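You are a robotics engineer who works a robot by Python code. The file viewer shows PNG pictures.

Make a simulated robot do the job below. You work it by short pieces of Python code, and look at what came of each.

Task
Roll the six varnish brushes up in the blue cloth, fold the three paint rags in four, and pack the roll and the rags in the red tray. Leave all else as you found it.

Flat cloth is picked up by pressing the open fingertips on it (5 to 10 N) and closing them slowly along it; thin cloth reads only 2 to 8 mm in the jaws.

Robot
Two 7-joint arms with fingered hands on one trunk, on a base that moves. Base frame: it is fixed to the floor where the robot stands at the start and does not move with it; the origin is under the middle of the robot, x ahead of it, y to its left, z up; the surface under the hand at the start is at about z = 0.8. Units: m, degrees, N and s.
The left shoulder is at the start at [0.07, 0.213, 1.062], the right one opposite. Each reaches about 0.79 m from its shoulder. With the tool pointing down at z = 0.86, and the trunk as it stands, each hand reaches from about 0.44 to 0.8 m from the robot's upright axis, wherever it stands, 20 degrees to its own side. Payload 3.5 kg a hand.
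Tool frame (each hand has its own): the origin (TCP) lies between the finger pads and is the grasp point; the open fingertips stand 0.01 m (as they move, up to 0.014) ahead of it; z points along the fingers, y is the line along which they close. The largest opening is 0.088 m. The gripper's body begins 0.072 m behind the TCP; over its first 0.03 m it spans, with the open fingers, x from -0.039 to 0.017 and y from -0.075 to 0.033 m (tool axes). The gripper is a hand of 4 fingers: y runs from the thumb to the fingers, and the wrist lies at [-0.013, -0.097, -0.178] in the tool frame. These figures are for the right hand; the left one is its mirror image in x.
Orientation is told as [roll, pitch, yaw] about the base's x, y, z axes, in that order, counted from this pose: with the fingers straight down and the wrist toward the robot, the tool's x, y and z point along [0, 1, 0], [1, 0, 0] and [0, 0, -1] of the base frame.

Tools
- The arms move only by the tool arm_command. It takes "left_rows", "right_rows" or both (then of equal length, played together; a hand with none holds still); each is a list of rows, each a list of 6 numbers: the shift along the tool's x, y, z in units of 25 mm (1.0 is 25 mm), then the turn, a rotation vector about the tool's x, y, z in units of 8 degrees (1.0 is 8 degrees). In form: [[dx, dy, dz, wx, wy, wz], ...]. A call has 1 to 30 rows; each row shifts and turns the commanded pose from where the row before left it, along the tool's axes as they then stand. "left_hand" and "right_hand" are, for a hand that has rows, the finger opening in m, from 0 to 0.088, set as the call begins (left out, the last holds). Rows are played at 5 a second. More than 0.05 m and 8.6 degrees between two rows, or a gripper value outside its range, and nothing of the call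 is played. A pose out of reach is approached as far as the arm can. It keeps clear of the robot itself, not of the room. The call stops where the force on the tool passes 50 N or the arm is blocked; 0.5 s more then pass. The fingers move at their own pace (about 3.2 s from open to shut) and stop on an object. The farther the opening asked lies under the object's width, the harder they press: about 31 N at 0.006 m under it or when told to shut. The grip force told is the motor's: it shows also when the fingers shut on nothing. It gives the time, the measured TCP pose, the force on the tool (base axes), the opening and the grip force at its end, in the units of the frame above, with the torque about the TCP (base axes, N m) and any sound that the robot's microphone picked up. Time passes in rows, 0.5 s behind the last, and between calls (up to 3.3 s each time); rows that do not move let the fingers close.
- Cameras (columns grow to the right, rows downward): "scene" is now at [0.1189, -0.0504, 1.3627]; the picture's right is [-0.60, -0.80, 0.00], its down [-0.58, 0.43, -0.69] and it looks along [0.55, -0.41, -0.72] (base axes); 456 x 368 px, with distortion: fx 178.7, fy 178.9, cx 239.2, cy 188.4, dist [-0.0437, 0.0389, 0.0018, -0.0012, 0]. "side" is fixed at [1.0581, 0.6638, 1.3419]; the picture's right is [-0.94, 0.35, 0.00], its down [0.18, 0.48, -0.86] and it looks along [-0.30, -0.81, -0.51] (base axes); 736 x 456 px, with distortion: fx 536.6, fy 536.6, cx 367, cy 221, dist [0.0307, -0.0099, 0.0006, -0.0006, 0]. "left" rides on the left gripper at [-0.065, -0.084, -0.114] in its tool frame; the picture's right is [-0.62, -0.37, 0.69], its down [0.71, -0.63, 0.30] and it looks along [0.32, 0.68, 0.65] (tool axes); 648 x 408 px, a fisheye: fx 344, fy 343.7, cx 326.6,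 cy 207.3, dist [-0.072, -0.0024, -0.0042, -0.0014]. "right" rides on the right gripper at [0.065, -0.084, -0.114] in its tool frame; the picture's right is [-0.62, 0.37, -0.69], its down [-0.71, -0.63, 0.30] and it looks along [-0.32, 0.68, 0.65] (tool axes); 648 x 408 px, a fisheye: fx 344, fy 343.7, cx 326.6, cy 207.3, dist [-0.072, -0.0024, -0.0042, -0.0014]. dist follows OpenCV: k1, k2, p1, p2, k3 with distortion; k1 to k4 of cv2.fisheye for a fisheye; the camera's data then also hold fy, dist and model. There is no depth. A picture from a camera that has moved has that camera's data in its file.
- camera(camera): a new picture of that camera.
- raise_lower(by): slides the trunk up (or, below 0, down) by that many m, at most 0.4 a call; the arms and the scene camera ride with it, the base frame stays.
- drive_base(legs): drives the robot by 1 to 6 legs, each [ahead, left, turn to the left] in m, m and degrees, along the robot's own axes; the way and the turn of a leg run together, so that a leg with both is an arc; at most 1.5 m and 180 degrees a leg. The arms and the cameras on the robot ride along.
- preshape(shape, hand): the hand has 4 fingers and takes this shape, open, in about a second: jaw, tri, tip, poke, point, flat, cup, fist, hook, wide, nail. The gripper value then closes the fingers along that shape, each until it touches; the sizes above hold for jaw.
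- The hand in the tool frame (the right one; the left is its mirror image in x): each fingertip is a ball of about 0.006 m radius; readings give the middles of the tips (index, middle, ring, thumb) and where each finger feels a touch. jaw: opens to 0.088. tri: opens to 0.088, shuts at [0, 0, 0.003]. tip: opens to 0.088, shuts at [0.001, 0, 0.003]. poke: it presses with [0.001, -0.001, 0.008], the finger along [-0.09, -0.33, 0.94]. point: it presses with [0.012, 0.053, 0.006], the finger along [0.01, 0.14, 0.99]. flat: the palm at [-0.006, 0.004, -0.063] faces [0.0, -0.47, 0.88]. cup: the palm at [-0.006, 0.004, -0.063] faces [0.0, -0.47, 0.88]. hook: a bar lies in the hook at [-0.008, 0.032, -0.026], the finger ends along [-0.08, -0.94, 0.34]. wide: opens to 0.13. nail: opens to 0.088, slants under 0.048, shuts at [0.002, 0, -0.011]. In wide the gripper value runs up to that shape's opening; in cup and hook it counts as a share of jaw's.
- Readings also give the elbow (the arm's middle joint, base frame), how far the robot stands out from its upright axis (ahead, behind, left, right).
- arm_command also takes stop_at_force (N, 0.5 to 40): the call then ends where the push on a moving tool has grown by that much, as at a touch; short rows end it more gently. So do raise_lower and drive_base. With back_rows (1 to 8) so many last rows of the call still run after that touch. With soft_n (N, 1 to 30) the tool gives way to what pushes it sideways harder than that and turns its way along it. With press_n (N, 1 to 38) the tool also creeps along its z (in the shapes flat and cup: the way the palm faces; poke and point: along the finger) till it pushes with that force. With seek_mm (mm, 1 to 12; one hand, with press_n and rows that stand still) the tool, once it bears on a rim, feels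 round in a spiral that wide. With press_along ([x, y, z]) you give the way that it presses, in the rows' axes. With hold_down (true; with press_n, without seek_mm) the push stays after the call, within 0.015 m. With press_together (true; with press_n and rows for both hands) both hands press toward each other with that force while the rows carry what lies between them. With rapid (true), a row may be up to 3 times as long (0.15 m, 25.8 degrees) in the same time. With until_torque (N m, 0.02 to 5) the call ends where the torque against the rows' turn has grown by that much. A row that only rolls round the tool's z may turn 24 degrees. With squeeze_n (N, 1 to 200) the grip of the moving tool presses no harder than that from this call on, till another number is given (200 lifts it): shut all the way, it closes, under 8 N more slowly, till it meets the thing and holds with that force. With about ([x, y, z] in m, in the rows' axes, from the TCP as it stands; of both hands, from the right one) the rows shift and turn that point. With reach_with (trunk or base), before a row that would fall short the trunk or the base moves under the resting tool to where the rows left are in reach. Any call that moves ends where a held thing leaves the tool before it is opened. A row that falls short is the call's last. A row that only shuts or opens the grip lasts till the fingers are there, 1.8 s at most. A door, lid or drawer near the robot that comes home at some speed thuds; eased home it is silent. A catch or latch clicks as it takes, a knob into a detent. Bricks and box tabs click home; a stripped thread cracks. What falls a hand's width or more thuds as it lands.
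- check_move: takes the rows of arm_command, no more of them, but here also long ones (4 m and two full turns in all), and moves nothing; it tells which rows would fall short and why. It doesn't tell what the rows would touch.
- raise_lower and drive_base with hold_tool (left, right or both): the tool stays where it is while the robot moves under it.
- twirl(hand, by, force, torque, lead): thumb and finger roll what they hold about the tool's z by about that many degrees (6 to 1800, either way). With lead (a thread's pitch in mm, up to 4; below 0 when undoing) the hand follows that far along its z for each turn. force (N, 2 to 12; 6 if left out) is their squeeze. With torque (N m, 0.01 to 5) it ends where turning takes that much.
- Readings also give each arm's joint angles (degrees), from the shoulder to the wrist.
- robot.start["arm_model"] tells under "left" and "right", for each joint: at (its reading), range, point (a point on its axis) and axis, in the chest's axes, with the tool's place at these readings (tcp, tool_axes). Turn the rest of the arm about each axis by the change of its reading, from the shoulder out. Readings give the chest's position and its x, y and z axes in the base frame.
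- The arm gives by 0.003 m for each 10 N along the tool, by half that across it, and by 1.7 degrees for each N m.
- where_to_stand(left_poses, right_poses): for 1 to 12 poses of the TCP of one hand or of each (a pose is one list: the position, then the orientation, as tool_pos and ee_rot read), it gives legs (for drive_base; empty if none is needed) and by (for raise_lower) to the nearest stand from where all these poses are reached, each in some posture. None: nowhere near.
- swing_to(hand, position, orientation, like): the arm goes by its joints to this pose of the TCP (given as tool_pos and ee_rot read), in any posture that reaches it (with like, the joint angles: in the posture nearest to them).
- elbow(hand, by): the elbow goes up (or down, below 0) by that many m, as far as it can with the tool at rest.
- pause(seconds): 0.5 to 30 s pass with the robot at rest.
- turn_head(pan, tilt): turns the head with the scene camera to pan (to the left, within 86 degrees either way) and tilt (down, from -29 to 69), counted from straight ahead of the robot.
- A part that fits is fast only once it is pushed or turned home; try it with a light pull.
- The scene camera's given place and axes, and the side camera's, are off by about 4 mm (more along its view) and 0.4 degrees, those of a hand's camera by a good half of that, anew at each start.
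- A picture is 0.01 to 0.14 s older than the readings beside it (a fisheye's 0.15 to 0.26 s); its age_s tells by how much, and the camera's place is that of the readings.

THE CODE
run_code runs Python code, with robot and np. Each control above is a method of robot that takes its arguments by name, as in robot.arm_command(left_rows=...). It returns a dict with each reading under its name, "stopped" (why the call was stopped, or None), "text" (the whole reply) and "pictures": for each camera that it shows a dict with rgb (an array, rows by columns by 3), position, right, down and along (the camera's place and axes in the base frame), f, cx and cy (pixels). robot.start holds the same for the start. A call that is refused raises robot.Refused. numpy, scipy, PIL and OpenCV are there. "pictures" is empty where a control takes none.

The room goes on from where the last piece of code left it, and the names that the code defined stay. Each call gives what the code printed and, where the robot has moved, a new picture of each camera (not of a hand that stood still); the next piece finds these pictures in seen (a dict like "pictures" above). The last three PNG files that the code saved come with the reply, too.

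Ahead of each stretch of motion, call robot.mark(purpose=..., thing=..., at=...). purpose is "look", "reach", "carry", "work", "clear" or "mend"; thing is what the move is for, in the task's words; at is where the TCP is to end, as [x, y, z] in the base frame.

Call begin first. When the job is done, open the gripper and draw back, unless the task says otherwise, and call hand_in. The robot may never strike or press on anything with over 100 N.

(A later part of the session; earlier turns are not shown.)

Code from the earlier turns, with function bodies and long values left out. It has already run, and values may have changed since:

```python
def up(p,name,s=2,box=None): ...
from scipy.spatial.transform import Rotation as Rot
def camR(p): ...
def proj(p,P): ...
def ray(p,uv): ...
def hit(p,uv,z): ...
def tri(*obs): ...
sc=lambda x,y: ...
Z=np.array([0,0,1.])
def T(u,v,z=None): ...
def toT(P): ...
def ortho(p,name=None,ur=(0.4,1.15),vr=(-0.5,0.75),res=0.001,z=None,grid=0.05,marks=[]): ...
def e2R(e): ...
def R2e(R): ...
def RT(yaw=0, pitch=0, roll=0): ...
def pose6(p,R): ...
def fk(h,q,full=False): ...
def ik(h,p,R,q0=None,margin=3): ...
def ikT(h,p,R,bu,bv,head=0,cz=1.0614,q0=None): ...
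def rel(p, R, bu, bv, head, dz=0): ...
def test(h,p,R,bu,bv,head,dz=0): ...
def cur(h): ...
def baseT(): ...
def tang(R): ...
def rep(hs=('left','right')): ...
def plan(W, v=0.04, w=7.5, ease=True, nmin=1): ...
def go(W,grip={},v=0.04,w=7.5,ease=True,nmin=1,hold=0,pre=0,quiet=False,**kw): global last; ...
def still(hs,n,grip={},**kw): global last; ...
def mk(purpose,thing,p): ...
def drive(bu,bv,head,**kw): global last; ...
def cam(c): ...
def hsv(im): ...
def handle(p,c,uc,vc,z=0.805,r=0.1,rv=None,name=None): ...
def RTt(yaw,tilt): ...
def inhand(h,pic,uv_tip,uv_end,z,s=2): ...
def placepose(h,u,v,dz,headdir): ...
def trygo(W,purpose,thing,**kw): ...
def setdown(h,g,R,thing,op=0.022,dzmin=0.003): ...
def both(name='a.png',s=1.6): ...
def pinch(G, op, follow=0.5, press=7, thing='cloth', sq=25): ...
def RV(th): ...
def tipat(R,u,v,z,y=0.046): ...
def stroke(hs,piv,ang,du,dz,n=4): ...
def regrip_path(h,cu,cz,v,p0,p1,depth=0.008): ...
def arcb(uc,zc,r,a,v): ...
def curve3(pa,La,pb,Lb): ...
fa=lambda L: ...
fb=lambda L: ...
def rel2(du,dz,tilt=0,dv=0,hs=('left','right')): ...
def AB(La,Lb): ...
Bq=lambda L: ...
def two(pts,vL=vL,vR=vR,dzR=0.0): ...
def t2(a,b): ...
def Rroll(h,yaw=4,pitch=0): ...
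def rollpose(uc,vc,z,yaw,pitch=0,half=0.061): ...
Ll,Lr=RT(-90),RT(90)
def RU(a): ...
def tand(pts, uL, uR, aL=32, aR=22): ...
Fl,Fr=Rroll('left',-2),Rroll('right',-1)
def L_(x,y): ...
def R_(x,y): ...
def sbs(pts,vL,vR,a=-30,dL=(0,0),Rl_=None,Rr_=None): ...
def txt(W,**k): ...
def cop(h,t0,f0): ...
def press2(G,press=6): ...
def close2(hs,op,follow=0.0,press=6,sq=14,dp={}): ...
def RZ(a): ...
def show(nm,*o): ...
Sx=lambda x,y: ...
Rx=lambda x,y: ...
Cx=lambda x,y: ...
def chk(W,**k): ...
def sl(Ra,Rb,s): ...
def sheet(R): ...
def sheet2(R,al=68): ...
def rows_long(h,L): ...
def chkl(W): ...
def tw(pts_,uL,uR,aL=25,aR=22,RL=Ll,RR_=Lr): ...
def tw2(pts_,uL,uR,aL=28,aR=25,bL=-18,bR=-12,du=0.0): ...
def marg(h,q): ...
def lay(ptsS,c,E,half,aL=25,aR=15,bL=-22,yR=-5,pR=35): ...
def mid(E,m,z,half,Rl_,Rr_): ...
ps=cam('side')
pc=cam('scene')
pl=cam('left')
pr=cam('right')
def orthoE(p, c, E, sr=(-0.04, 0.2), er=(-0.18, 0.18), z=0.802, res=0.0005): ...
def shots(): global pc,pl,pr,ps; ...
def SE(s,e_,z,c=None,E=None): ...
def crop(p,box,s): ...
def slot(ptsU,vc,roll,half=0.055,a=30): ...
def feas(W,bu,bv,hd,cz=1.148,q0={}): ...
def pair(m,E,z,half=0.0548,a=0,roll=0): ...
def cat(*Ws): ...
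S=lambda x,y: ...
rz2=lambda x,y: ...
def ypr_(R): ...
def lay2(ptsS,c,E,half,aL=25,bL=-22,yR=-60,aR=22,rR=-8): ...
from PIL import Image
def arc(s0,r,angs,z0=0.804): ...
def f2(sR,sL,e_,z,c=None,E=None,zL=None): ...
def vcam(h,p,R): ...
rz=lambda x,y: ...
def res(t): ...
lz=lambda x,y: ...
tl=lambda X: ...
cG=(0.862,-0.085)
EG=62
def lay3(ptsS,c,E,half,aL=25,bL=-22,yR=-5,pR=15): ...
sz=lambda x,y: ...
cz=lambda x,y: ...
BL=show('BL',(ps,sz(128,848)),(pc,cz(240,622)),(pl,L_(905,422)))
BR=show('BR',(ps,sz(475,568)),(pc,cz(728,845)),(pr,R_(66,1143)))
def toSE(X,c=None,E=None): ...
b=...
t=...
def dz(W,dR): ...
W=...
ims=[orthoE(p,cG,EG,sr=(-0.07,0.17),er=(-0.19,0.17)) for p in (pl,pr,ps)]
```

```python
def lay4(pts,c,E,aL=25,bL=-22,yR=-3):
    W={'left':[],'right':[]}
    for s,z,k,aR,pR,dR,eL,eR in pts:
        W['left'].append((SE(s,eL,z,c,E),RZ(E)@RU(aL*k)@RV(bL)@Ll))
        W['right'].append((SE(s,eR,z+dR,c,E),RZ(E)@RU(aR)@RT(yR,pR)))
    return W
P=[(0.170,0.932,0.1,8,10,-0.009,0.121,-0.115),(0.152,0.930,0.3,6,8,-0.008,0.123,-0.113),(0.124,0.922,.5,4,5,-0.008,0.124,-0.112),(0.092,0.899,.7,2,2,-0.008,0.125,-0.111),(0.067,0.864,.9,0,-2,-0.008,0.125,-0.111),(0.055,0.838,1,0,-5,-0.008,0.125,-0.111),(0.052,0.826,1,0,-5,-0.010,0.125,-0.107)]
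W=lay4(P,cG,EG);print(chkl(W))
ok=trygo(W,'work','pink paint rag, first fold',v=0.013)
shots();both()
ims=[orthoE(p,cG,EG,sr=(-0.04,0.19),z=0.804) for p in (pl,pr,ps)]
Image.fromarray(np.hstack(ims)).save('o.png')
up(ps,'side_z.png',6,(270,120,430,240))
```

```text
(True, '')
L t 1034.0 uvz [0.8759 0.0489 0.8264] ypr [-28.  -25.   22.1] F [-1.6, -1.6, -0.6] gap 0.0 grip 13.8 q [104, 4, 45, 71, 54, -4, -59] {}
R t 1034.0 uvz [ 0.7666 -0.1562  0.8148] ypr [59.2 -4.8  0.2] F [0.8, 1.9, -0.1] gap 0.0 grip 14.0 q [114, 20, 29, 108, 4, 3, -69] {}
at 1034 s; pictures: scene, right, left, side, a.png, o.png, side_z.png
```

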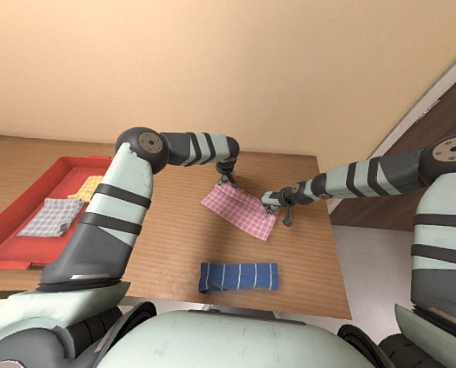

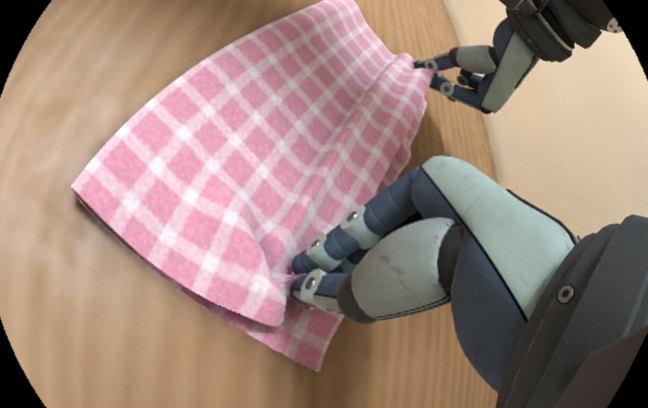

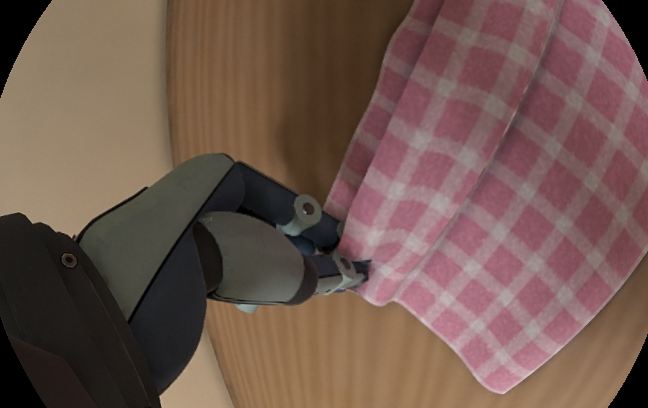

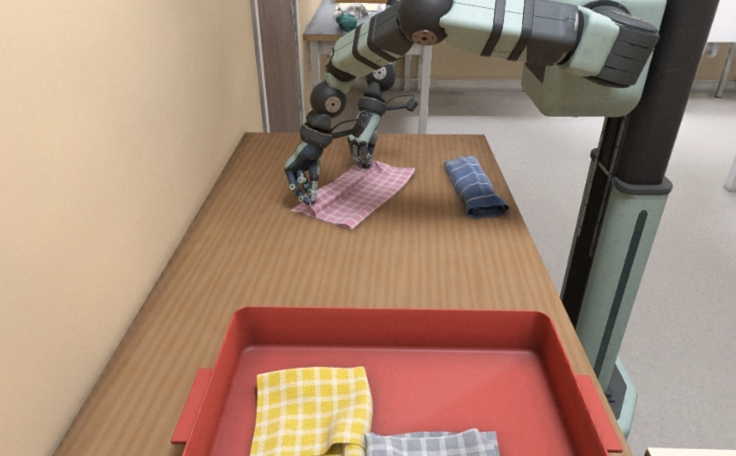

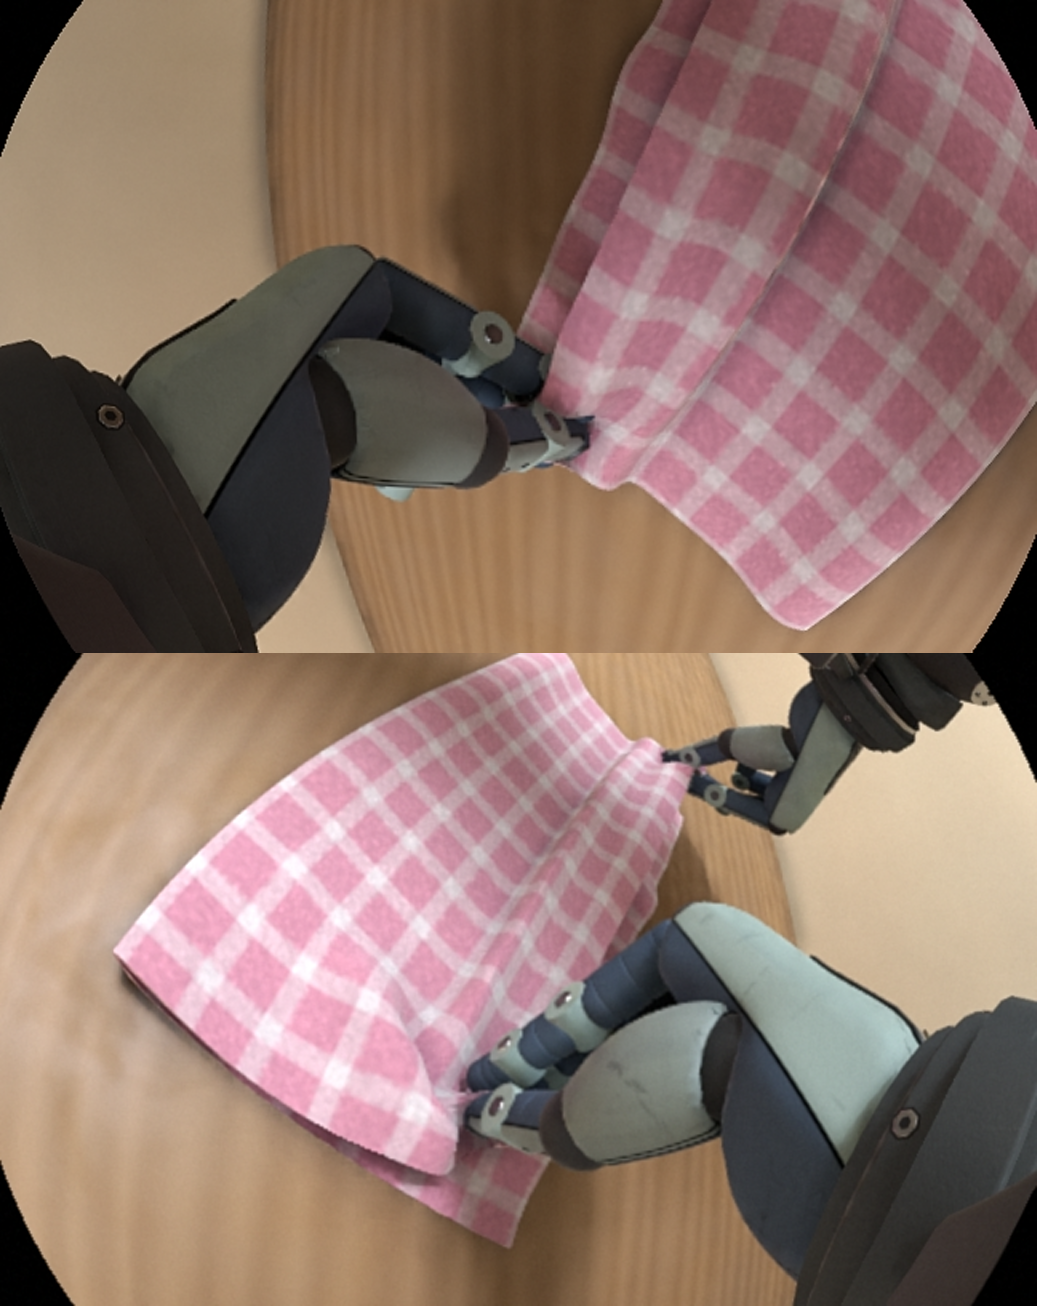

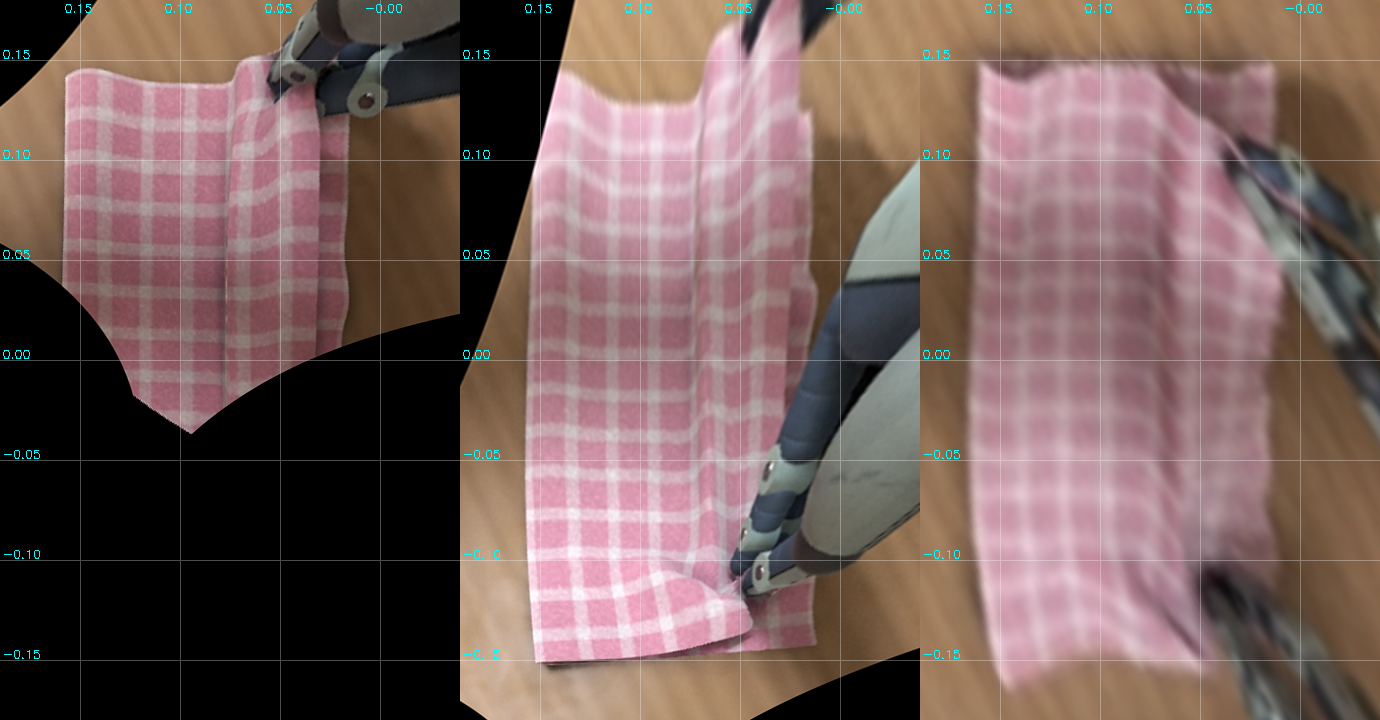

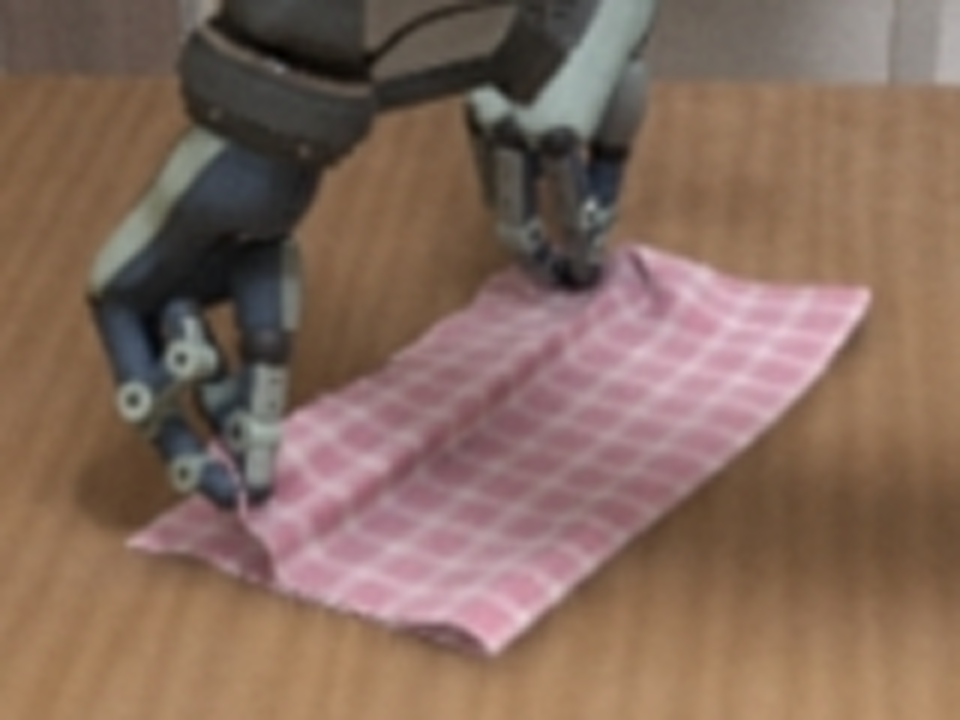

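```python
pL,RL=cur('left');pR,RR=cur('right')
nG=SE(1,0,0)-SE(0,0,0);eG=SE(0,1,0)-SE(0,0,0)
go({'left':[(pL+0.004*nG-0.003*Z,RL)],'right':[(pR+0.004*nG-0.001*Z,RR)]},v=0.003,quiet=True)
pL,RL=cur('left');pR,RR=cur('right')
Wrel={'left':[(pL-0.008*nG+0.002*Z,RL),(pL-0.024*nG+0.021*Z,RL),(SE(0.06,0.085,0.885),sl(RL,RZ(EG)@Fl,0.4))],
      'right':[(pR-0.014*eG,RR),(pR-0.016*eG+0.022*Z,RR),(SE(0.03,-0.085,0.875),sl(RR,RZ(EG)@Fr,0.4))]}
Wpre=f2(0.022,0.142,-0.004,0.865)
ok=trygo(cat(Wrel,Wpre),'reach','pink paint rag, middle line for the second fold',grip={'left':0.034,'right':0.034},v=[0.0026,0.009,0.022,0.022],w=7,pre=1)
shots();both()
ims=[orthoE(p,cG,EG,sr=(-0.04,0.19),z=0.804) for p in (pl,pr,ps)]
Image.fromarray(np.hstack(ims)).save('o.png')
up(ps,'side_z.png',6,(270,120,430,240))
```

```text
L t 1040.8 uvz [ 0.7347 -0.0222  0.8642] ypr [53.1  0.1 -7.3] F [-0.8, -0.6, -0.6] gap 0.0328 grip 0.1 q [118, -14, 50, 111, 74, 1, 82] {}
R t 1040.8 uvz [ 0.8407 -0.078   0.8642] ypr [70.9 -0.3  6.8] F [0.3, 1.2, 0.0] gap 0.0336 grip 0.0 q [109, 10, 36, 79, 0, -26, -68] {}
at 1041 s; pictures: scene, right, left, side, a.png, o.png, side_z.png
```

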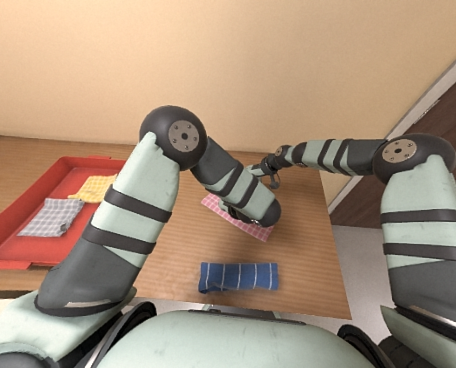

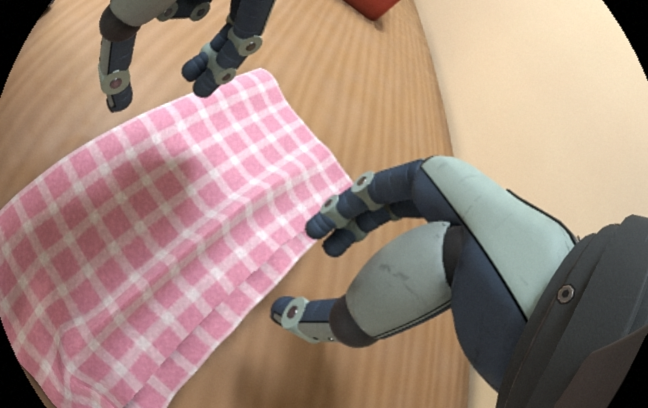

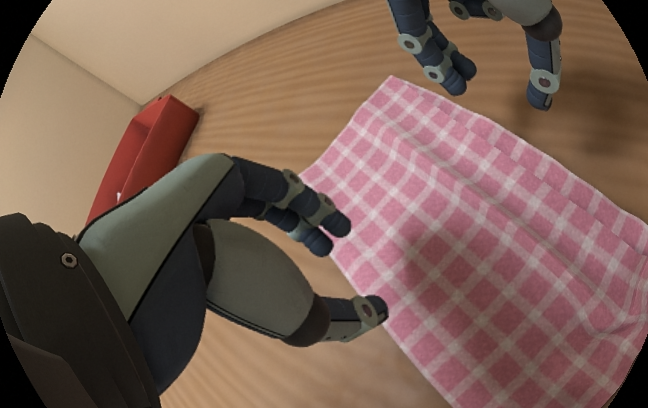

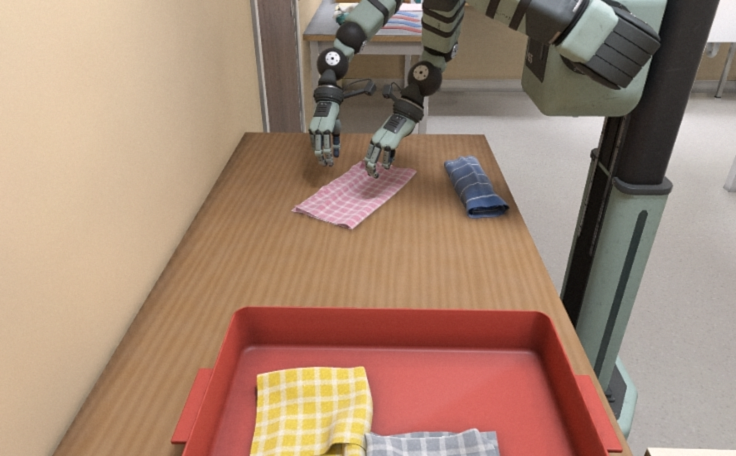

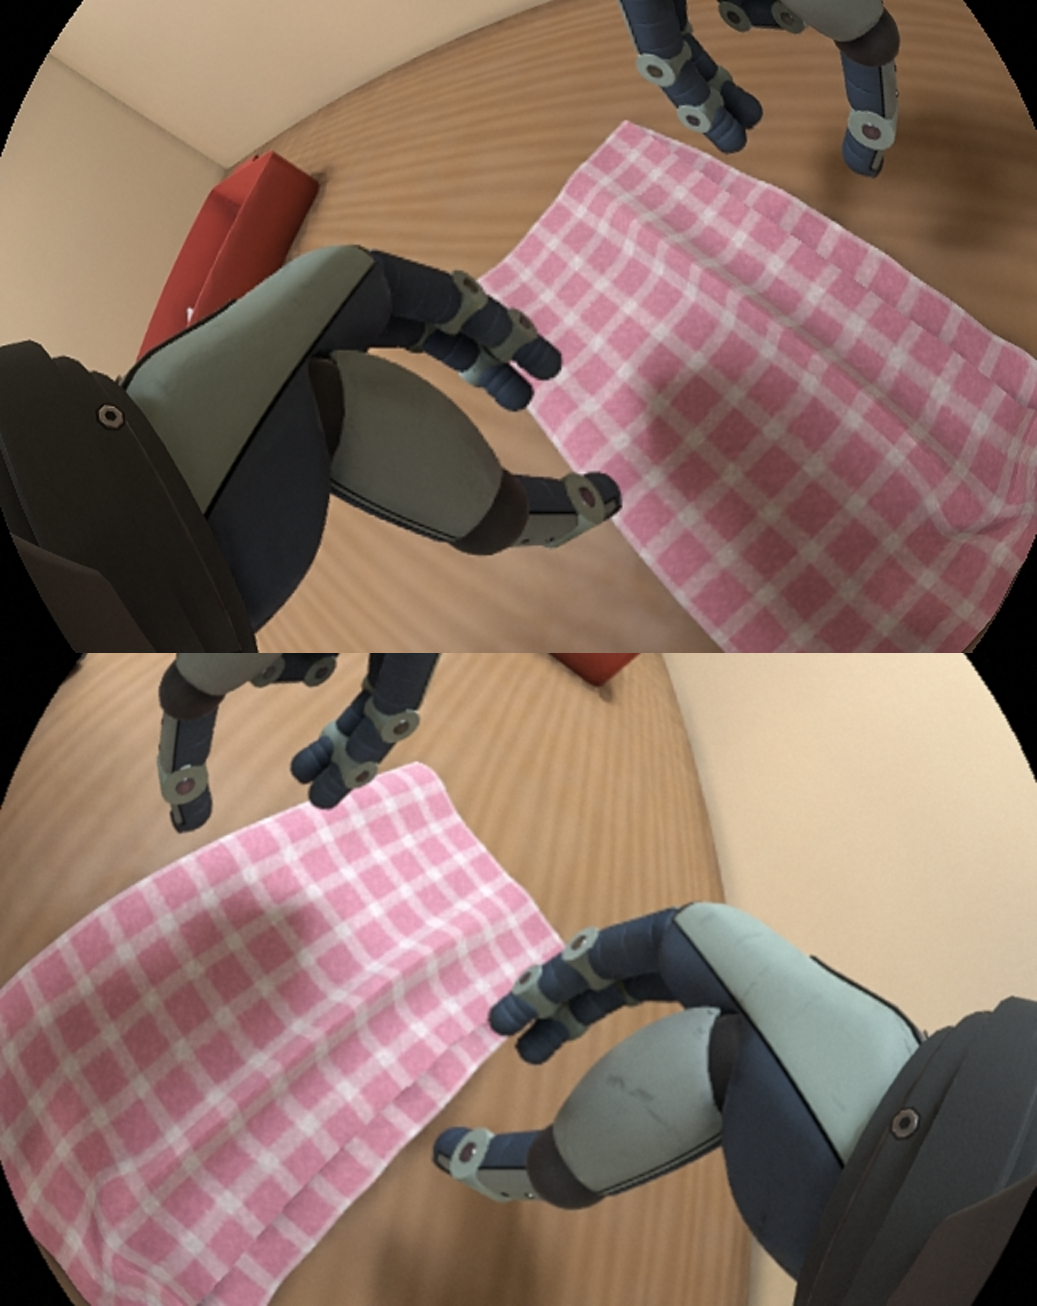

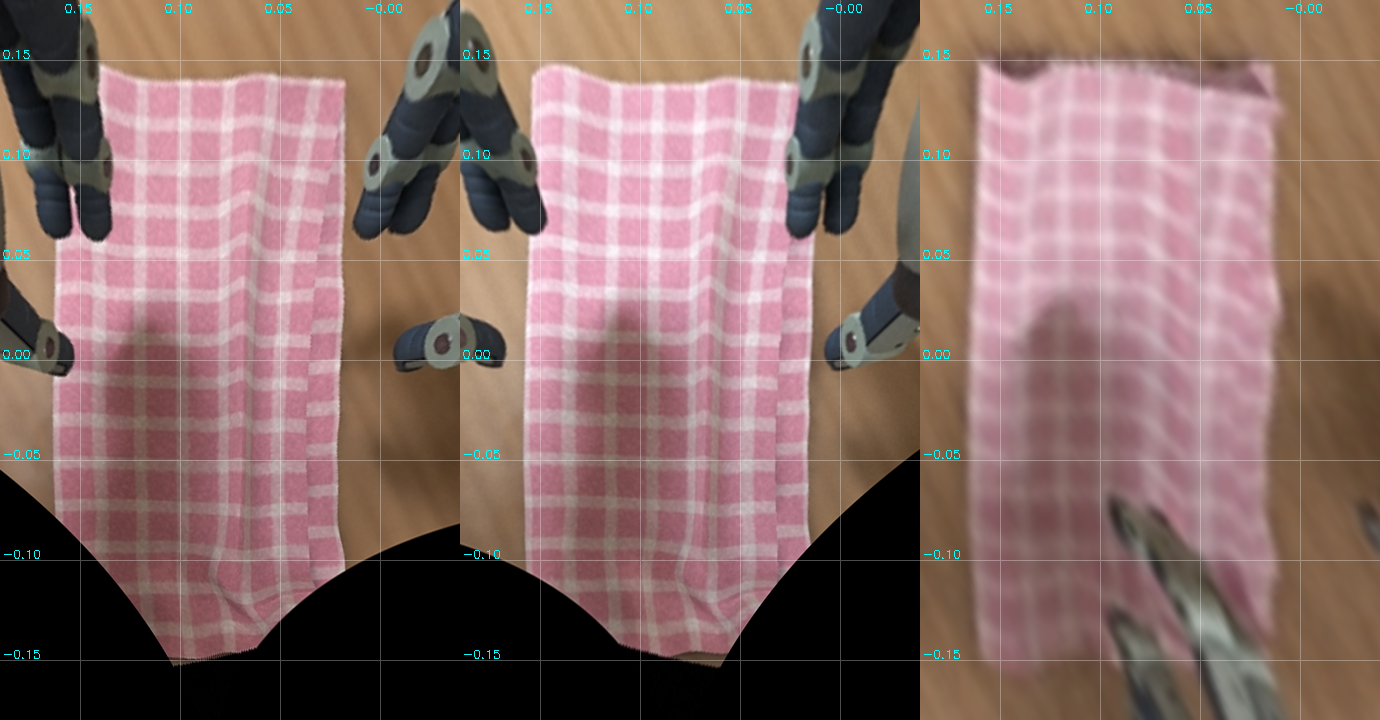

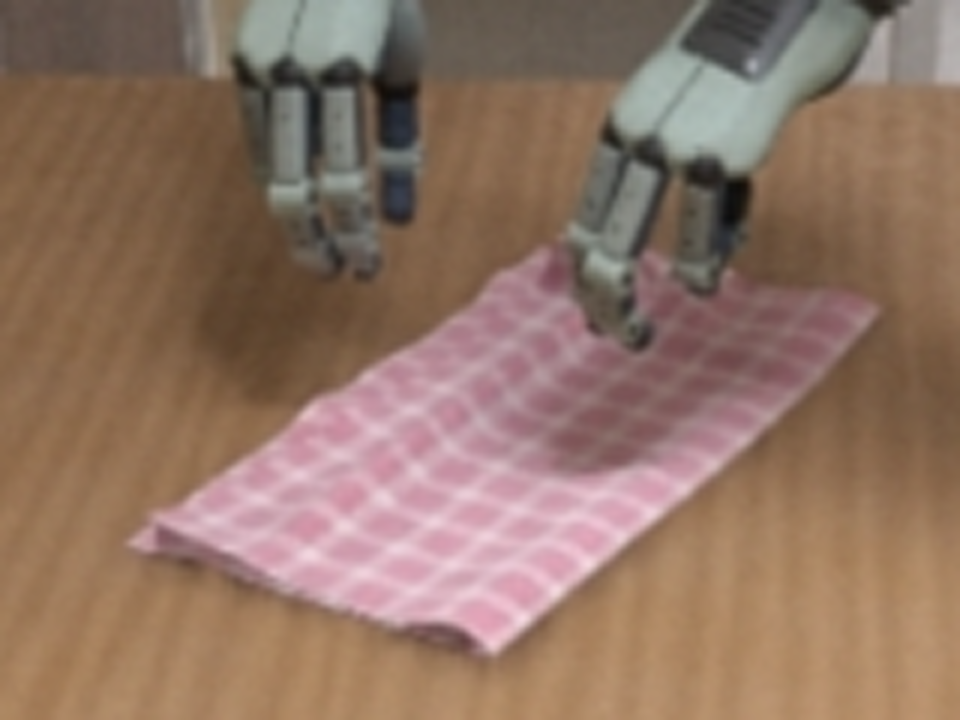

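```python
Px=lambda d:Rot.from_euler('x',-d,degrees=True).as_matrix()
G={'left':(SE(0.1462,-0.005,0.8135),RZ(EG)@Fl@Px(1.1)),'right':(SE(0.0242,-0.005,0.8125),RZ(EG-2)@Fr@Px(0.7))}
mk('reach','pink paint rag, middle line',G['right'][0])
go({h:[(G[h][0]+0.012*Z,G[h][1])] for h in G},v=0.016,quiet=True)
b0=press2(G,6)
shots();both()
```

```text
L t 1044.4 uvz [ 0.7305 -0.0208  0.81  ] ypr [53.   1.2 -6.9] F [-1.0, -0.4, 7.8] gap 0.0334 grip 0.0 q [110, -19, 43, 106, 72, 6, 85] {}
R t 1044.4 uvz [ 0.8386 -0.0779  0.8091] ypr [68.9  0.8  7.1] F [0.4, 1.2, 6.1] gap 0.0338 grip 0.1 q [101, 9, 34, 75, -3, -22, -69] {}
left cop x,y,F [ 0.0044 -0.0223  8.3476] half 0.022699999999999998
right cop x,y,F [-0.0007 -0.0061  5.9771] half 0.022899999999999997
at 1044 s; pictures: scene, right, left, side, a.png
```

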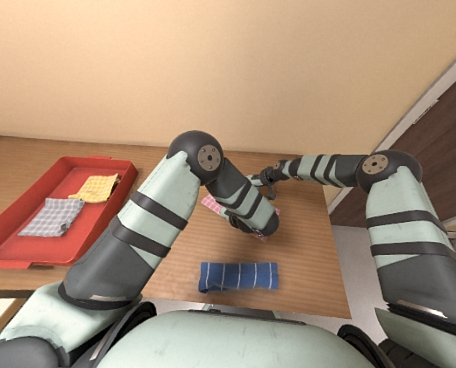

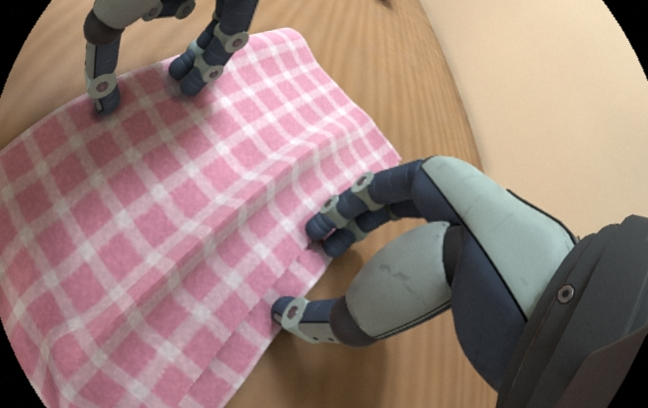

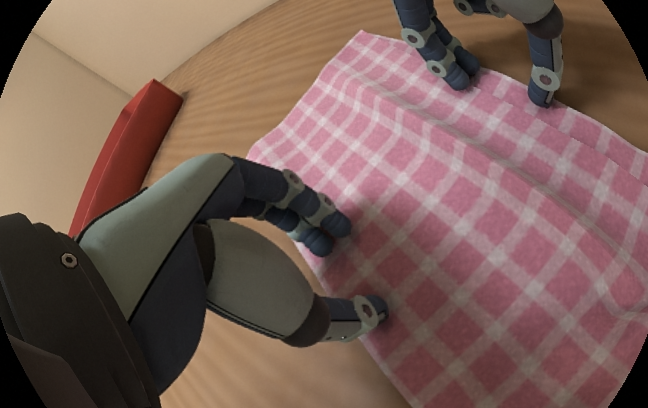

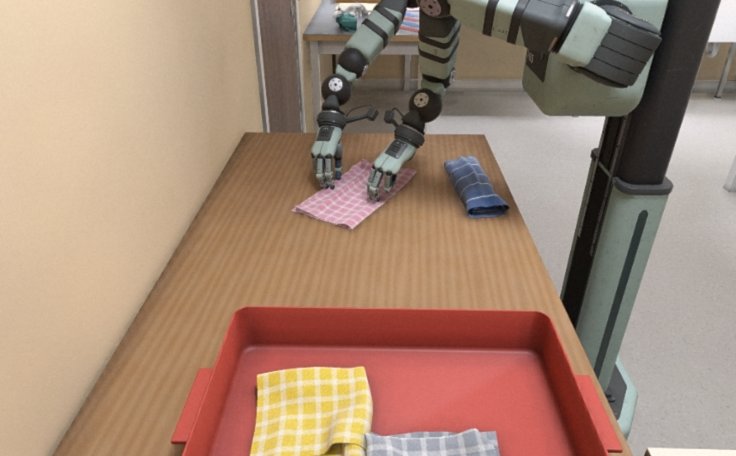

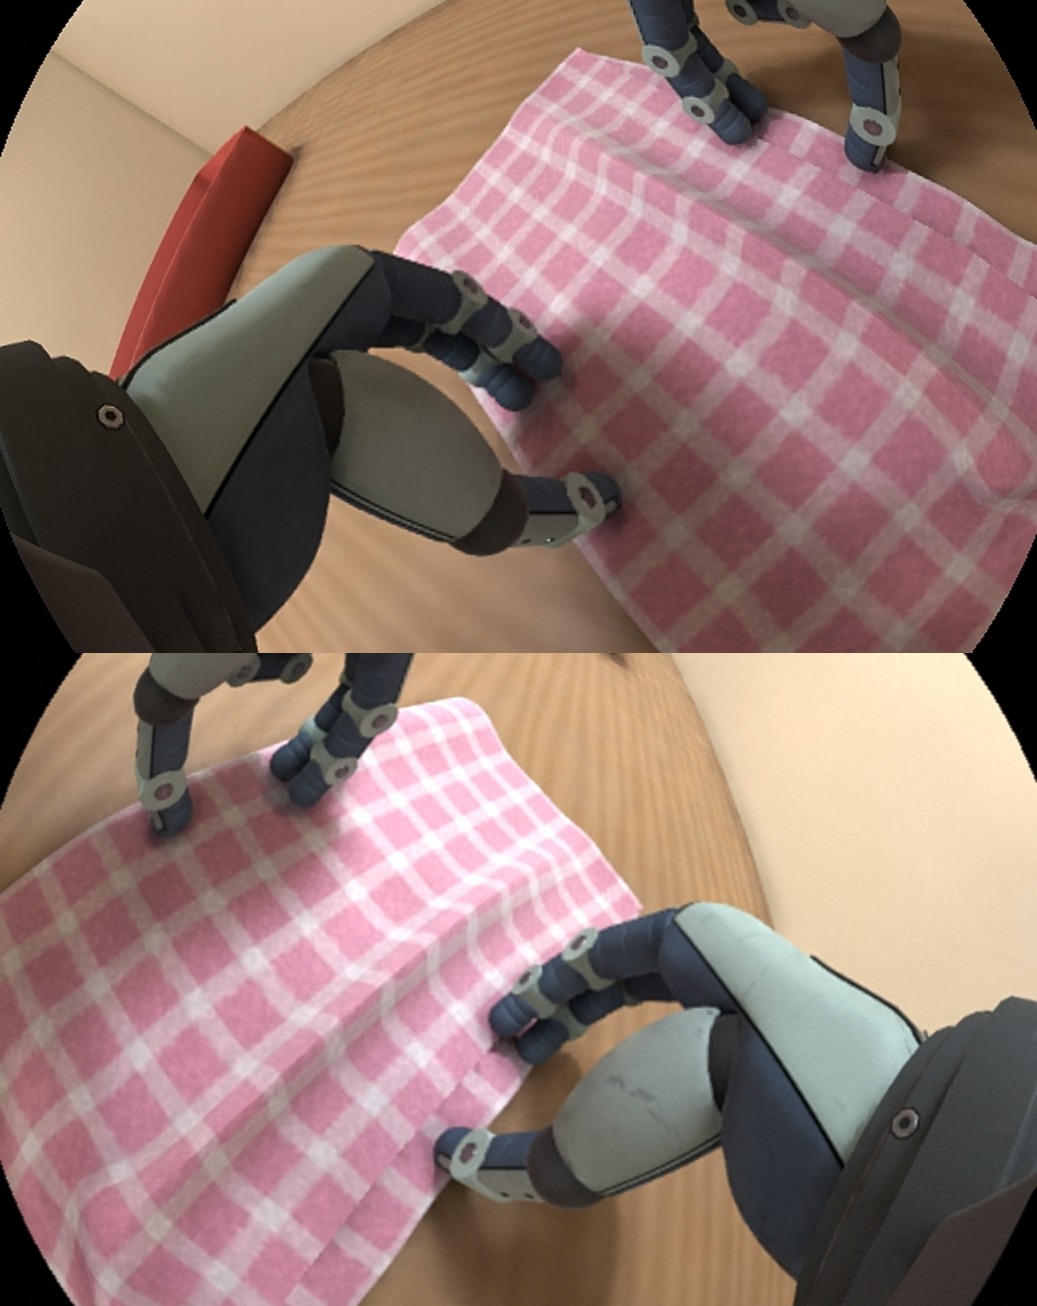

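```python
mk('work','pink paint rag, pinch the middle line',cur('right')[0])
last=robot.arm_command(left_rows=[[0,0,0,0.15,0,0],[0]*6],right_rows=[[0]*6,[0]*6],press_n=6,hold_down=True)
cc={h:cop(h,*b0[h]) for h in ('left','right')};print({h:np.round(c,4) for h,c in cc.items()})
if all(abs(c[1])<0.0135 for c in cc.values()):
    close2(['left','right'],0.034,0,6,14)
shots();both()
```

```text
{'left': array([0.0106, 0.0164, 5.154 ]), 'right': array([-0.004 ,  0.0115,  5.9562])}
at 1045 s; pictures: scene, side, a.png
```

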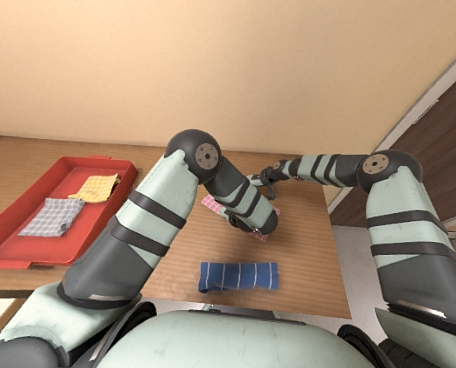

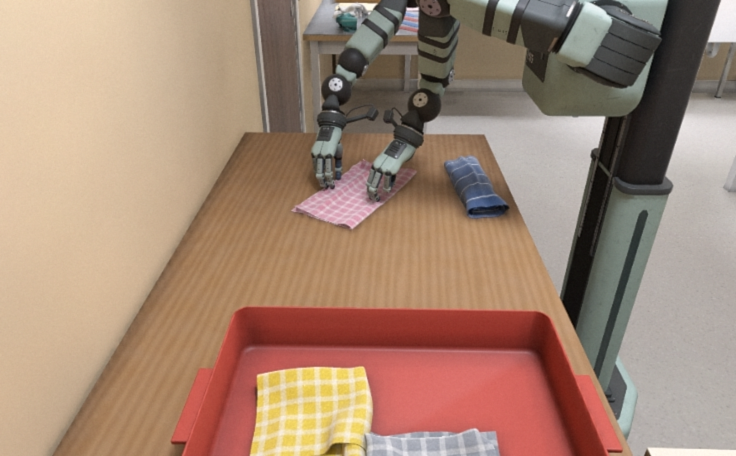

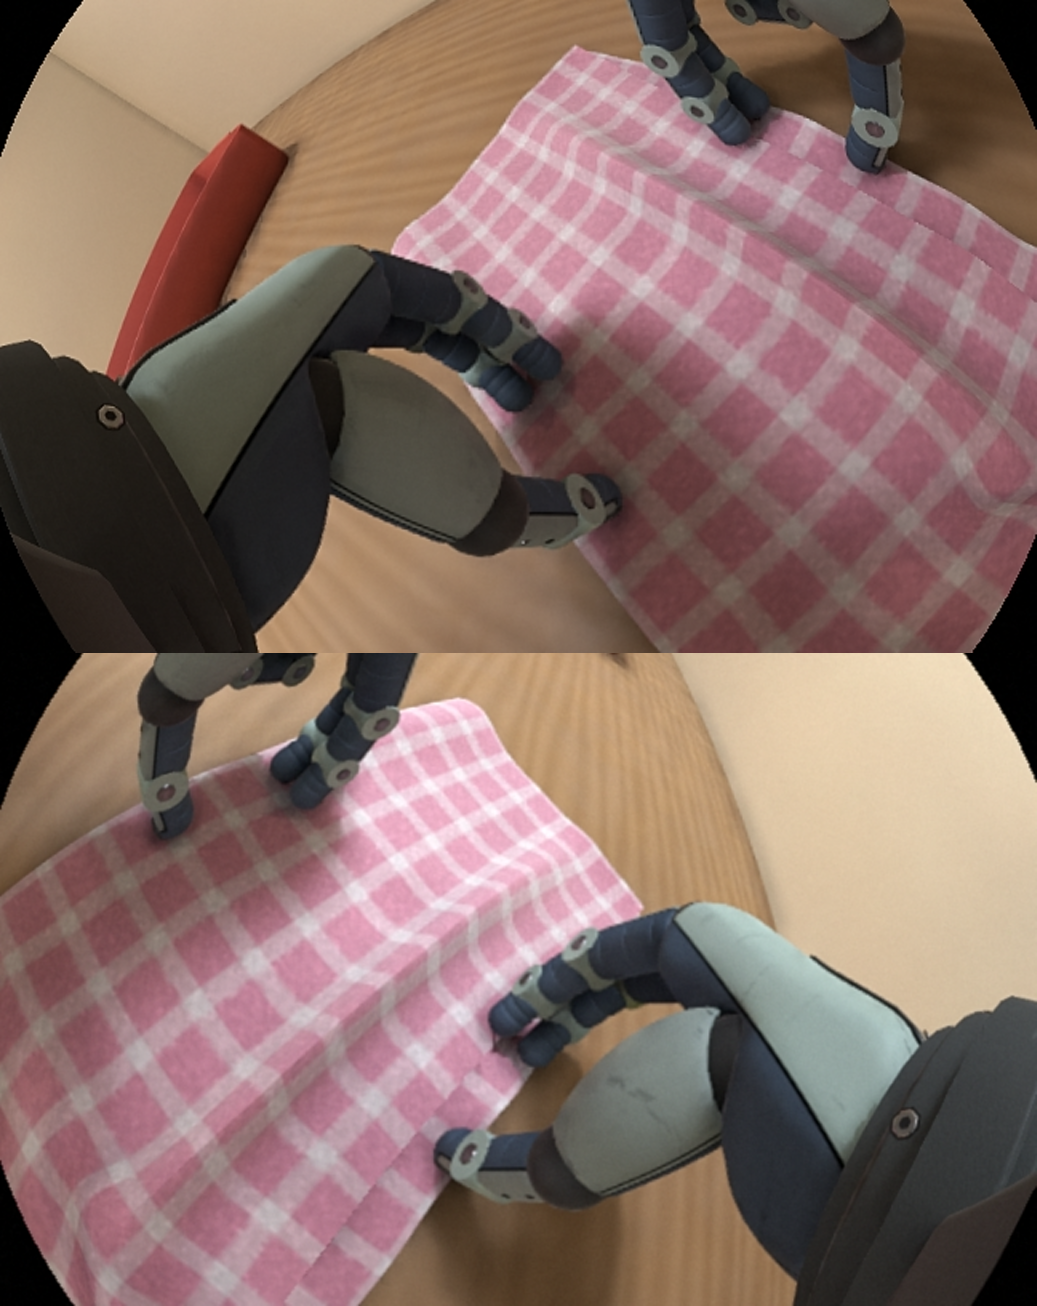

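```python
last=robot.arm_command(left_rows=[[0,0,0,-0.06,0,0]],right_rows=[[0,0,0,-0.055,0,0]],press_n=7,hold_down=True)
cc={h:cop(h,*b0[h]) for h in ('left','right')};print({h:np.round(c,4) for h,c in cc.items()})
close2(['left','right'],0.034,0,7,14)
shots();both()
```

```text
{'left': array([0.0109, 0.015 , 7.3244]), 'right': array([ 0.0085, -0.0068,  5.4799])}
L t 1049.8 uvz [ 0.7322 -0.0208  0.8102] ypr [53.1  0.7 -7. ] F [1.3, -1.5, 7.1] gap 0.0 grip 13.6 q [110, -19, 43, 105, 71, 6, 84] {}
R t 1049.8 uvz [ 0.8378 -0.0778  0.8076] ypr [68.9  1.2  7. ] F [-0.6, 0.6, 6.9] gap 0.0 grip 14.2 q [101, 9, 34, 76, -3, -21, -69] {}
left [[-0.0081, -0.0004, 0.003], [0.009, 0.0037, 0.0028], [0.0205, -0.0037, -0.0549], [-0.0001, -0.0084, 0.0034]]
right [[0.0082, -0.0001, 0.0035], [-0.0097, -0.003, 0.001], [-0.0209, -0.0037, -0.0549], [-0.0014, -0.0016, 0.001]]
at 1050 s; pictures: scene, right, left, side, a.png
```

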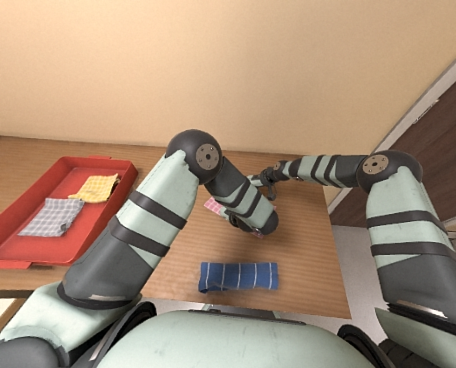

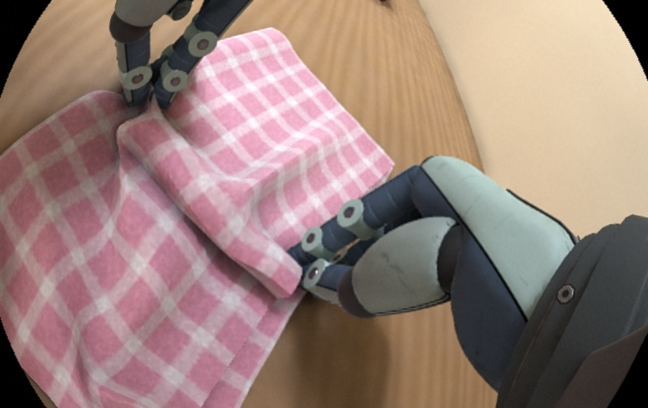

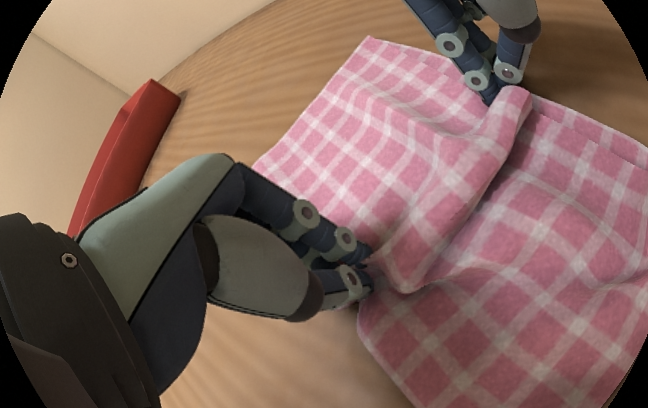

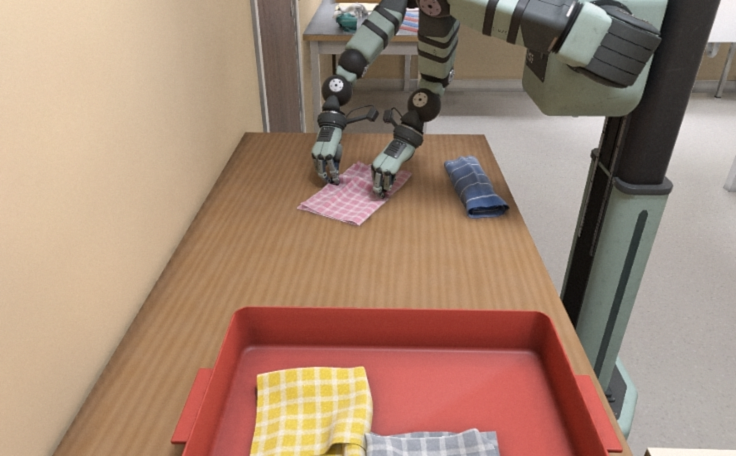

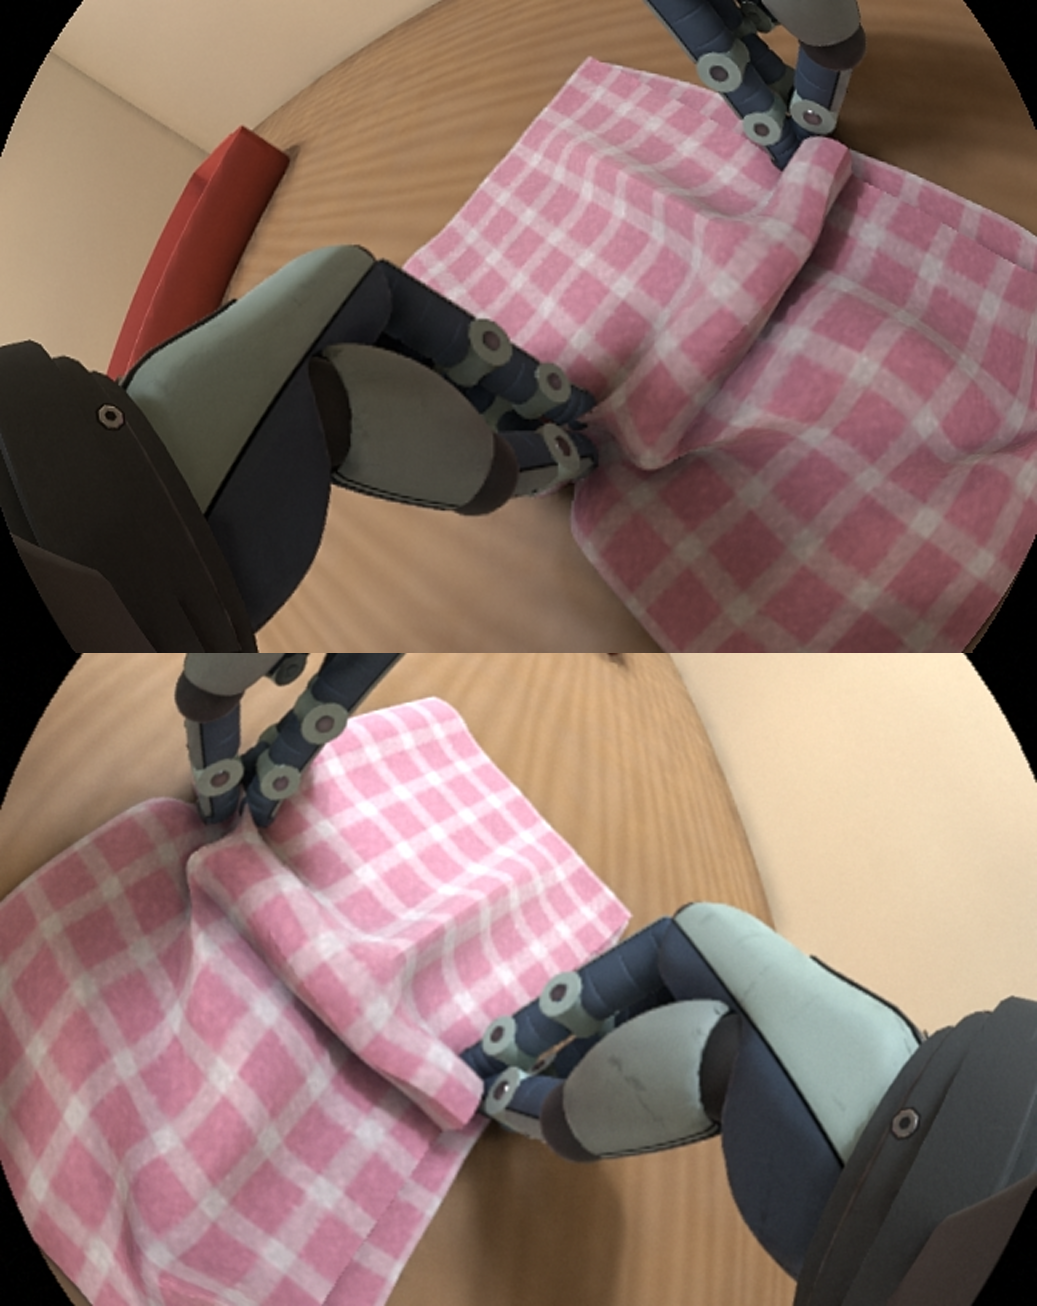

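```python
pL,RL=cur('left');pR,RR=cur('right')
W={'left':[(pL+0.030*Z,RL)],'right':[(pR+0.0325*Z+0.001*nG,RR)]}
ok=trygo(W,'work','pink paint rag, second fold',v=0.008)
shots();both()
up(ps,'side_z.png',6,(270,120,430,240))
print(last['right_fingertips'],last['left_fingertips'])
```

```text
L t 1051.8 uvz [ 0.7309 -0.0208  0.8362] ypr [53.1  0.4 -6.8] F [-1.2, -0.3, -0.8] gap 0.0 grip 14.1 q [114, -17, 46, 109, 72, 3, 84] {}
R t 1051.8 uvz [ 0.8361 -0.0766  0.8365] ypr [69.   1.   7.1] F [0.4, 1.4, -0.3] gap 0.0 grip 14.0 q [106, 10, 35, 80, -2, -22, -68] {}
[[0.0082, -0.0001, 0.0035], [-0.0098, -0.0028, 0.001], [-0.0209, -0.0037, -0.0549], [-0.001, 0.0024, -0.0004]] [[-0.0081, -0.0004, 0.003], [0.009, 0.0037, 0.0028], [0.0205, -0.0037, -0.0549], [-0.0001, -0.0084, 0.0034]]
at 1052 s; pictures: scene, right, left, side, a.png, side_z.png
```

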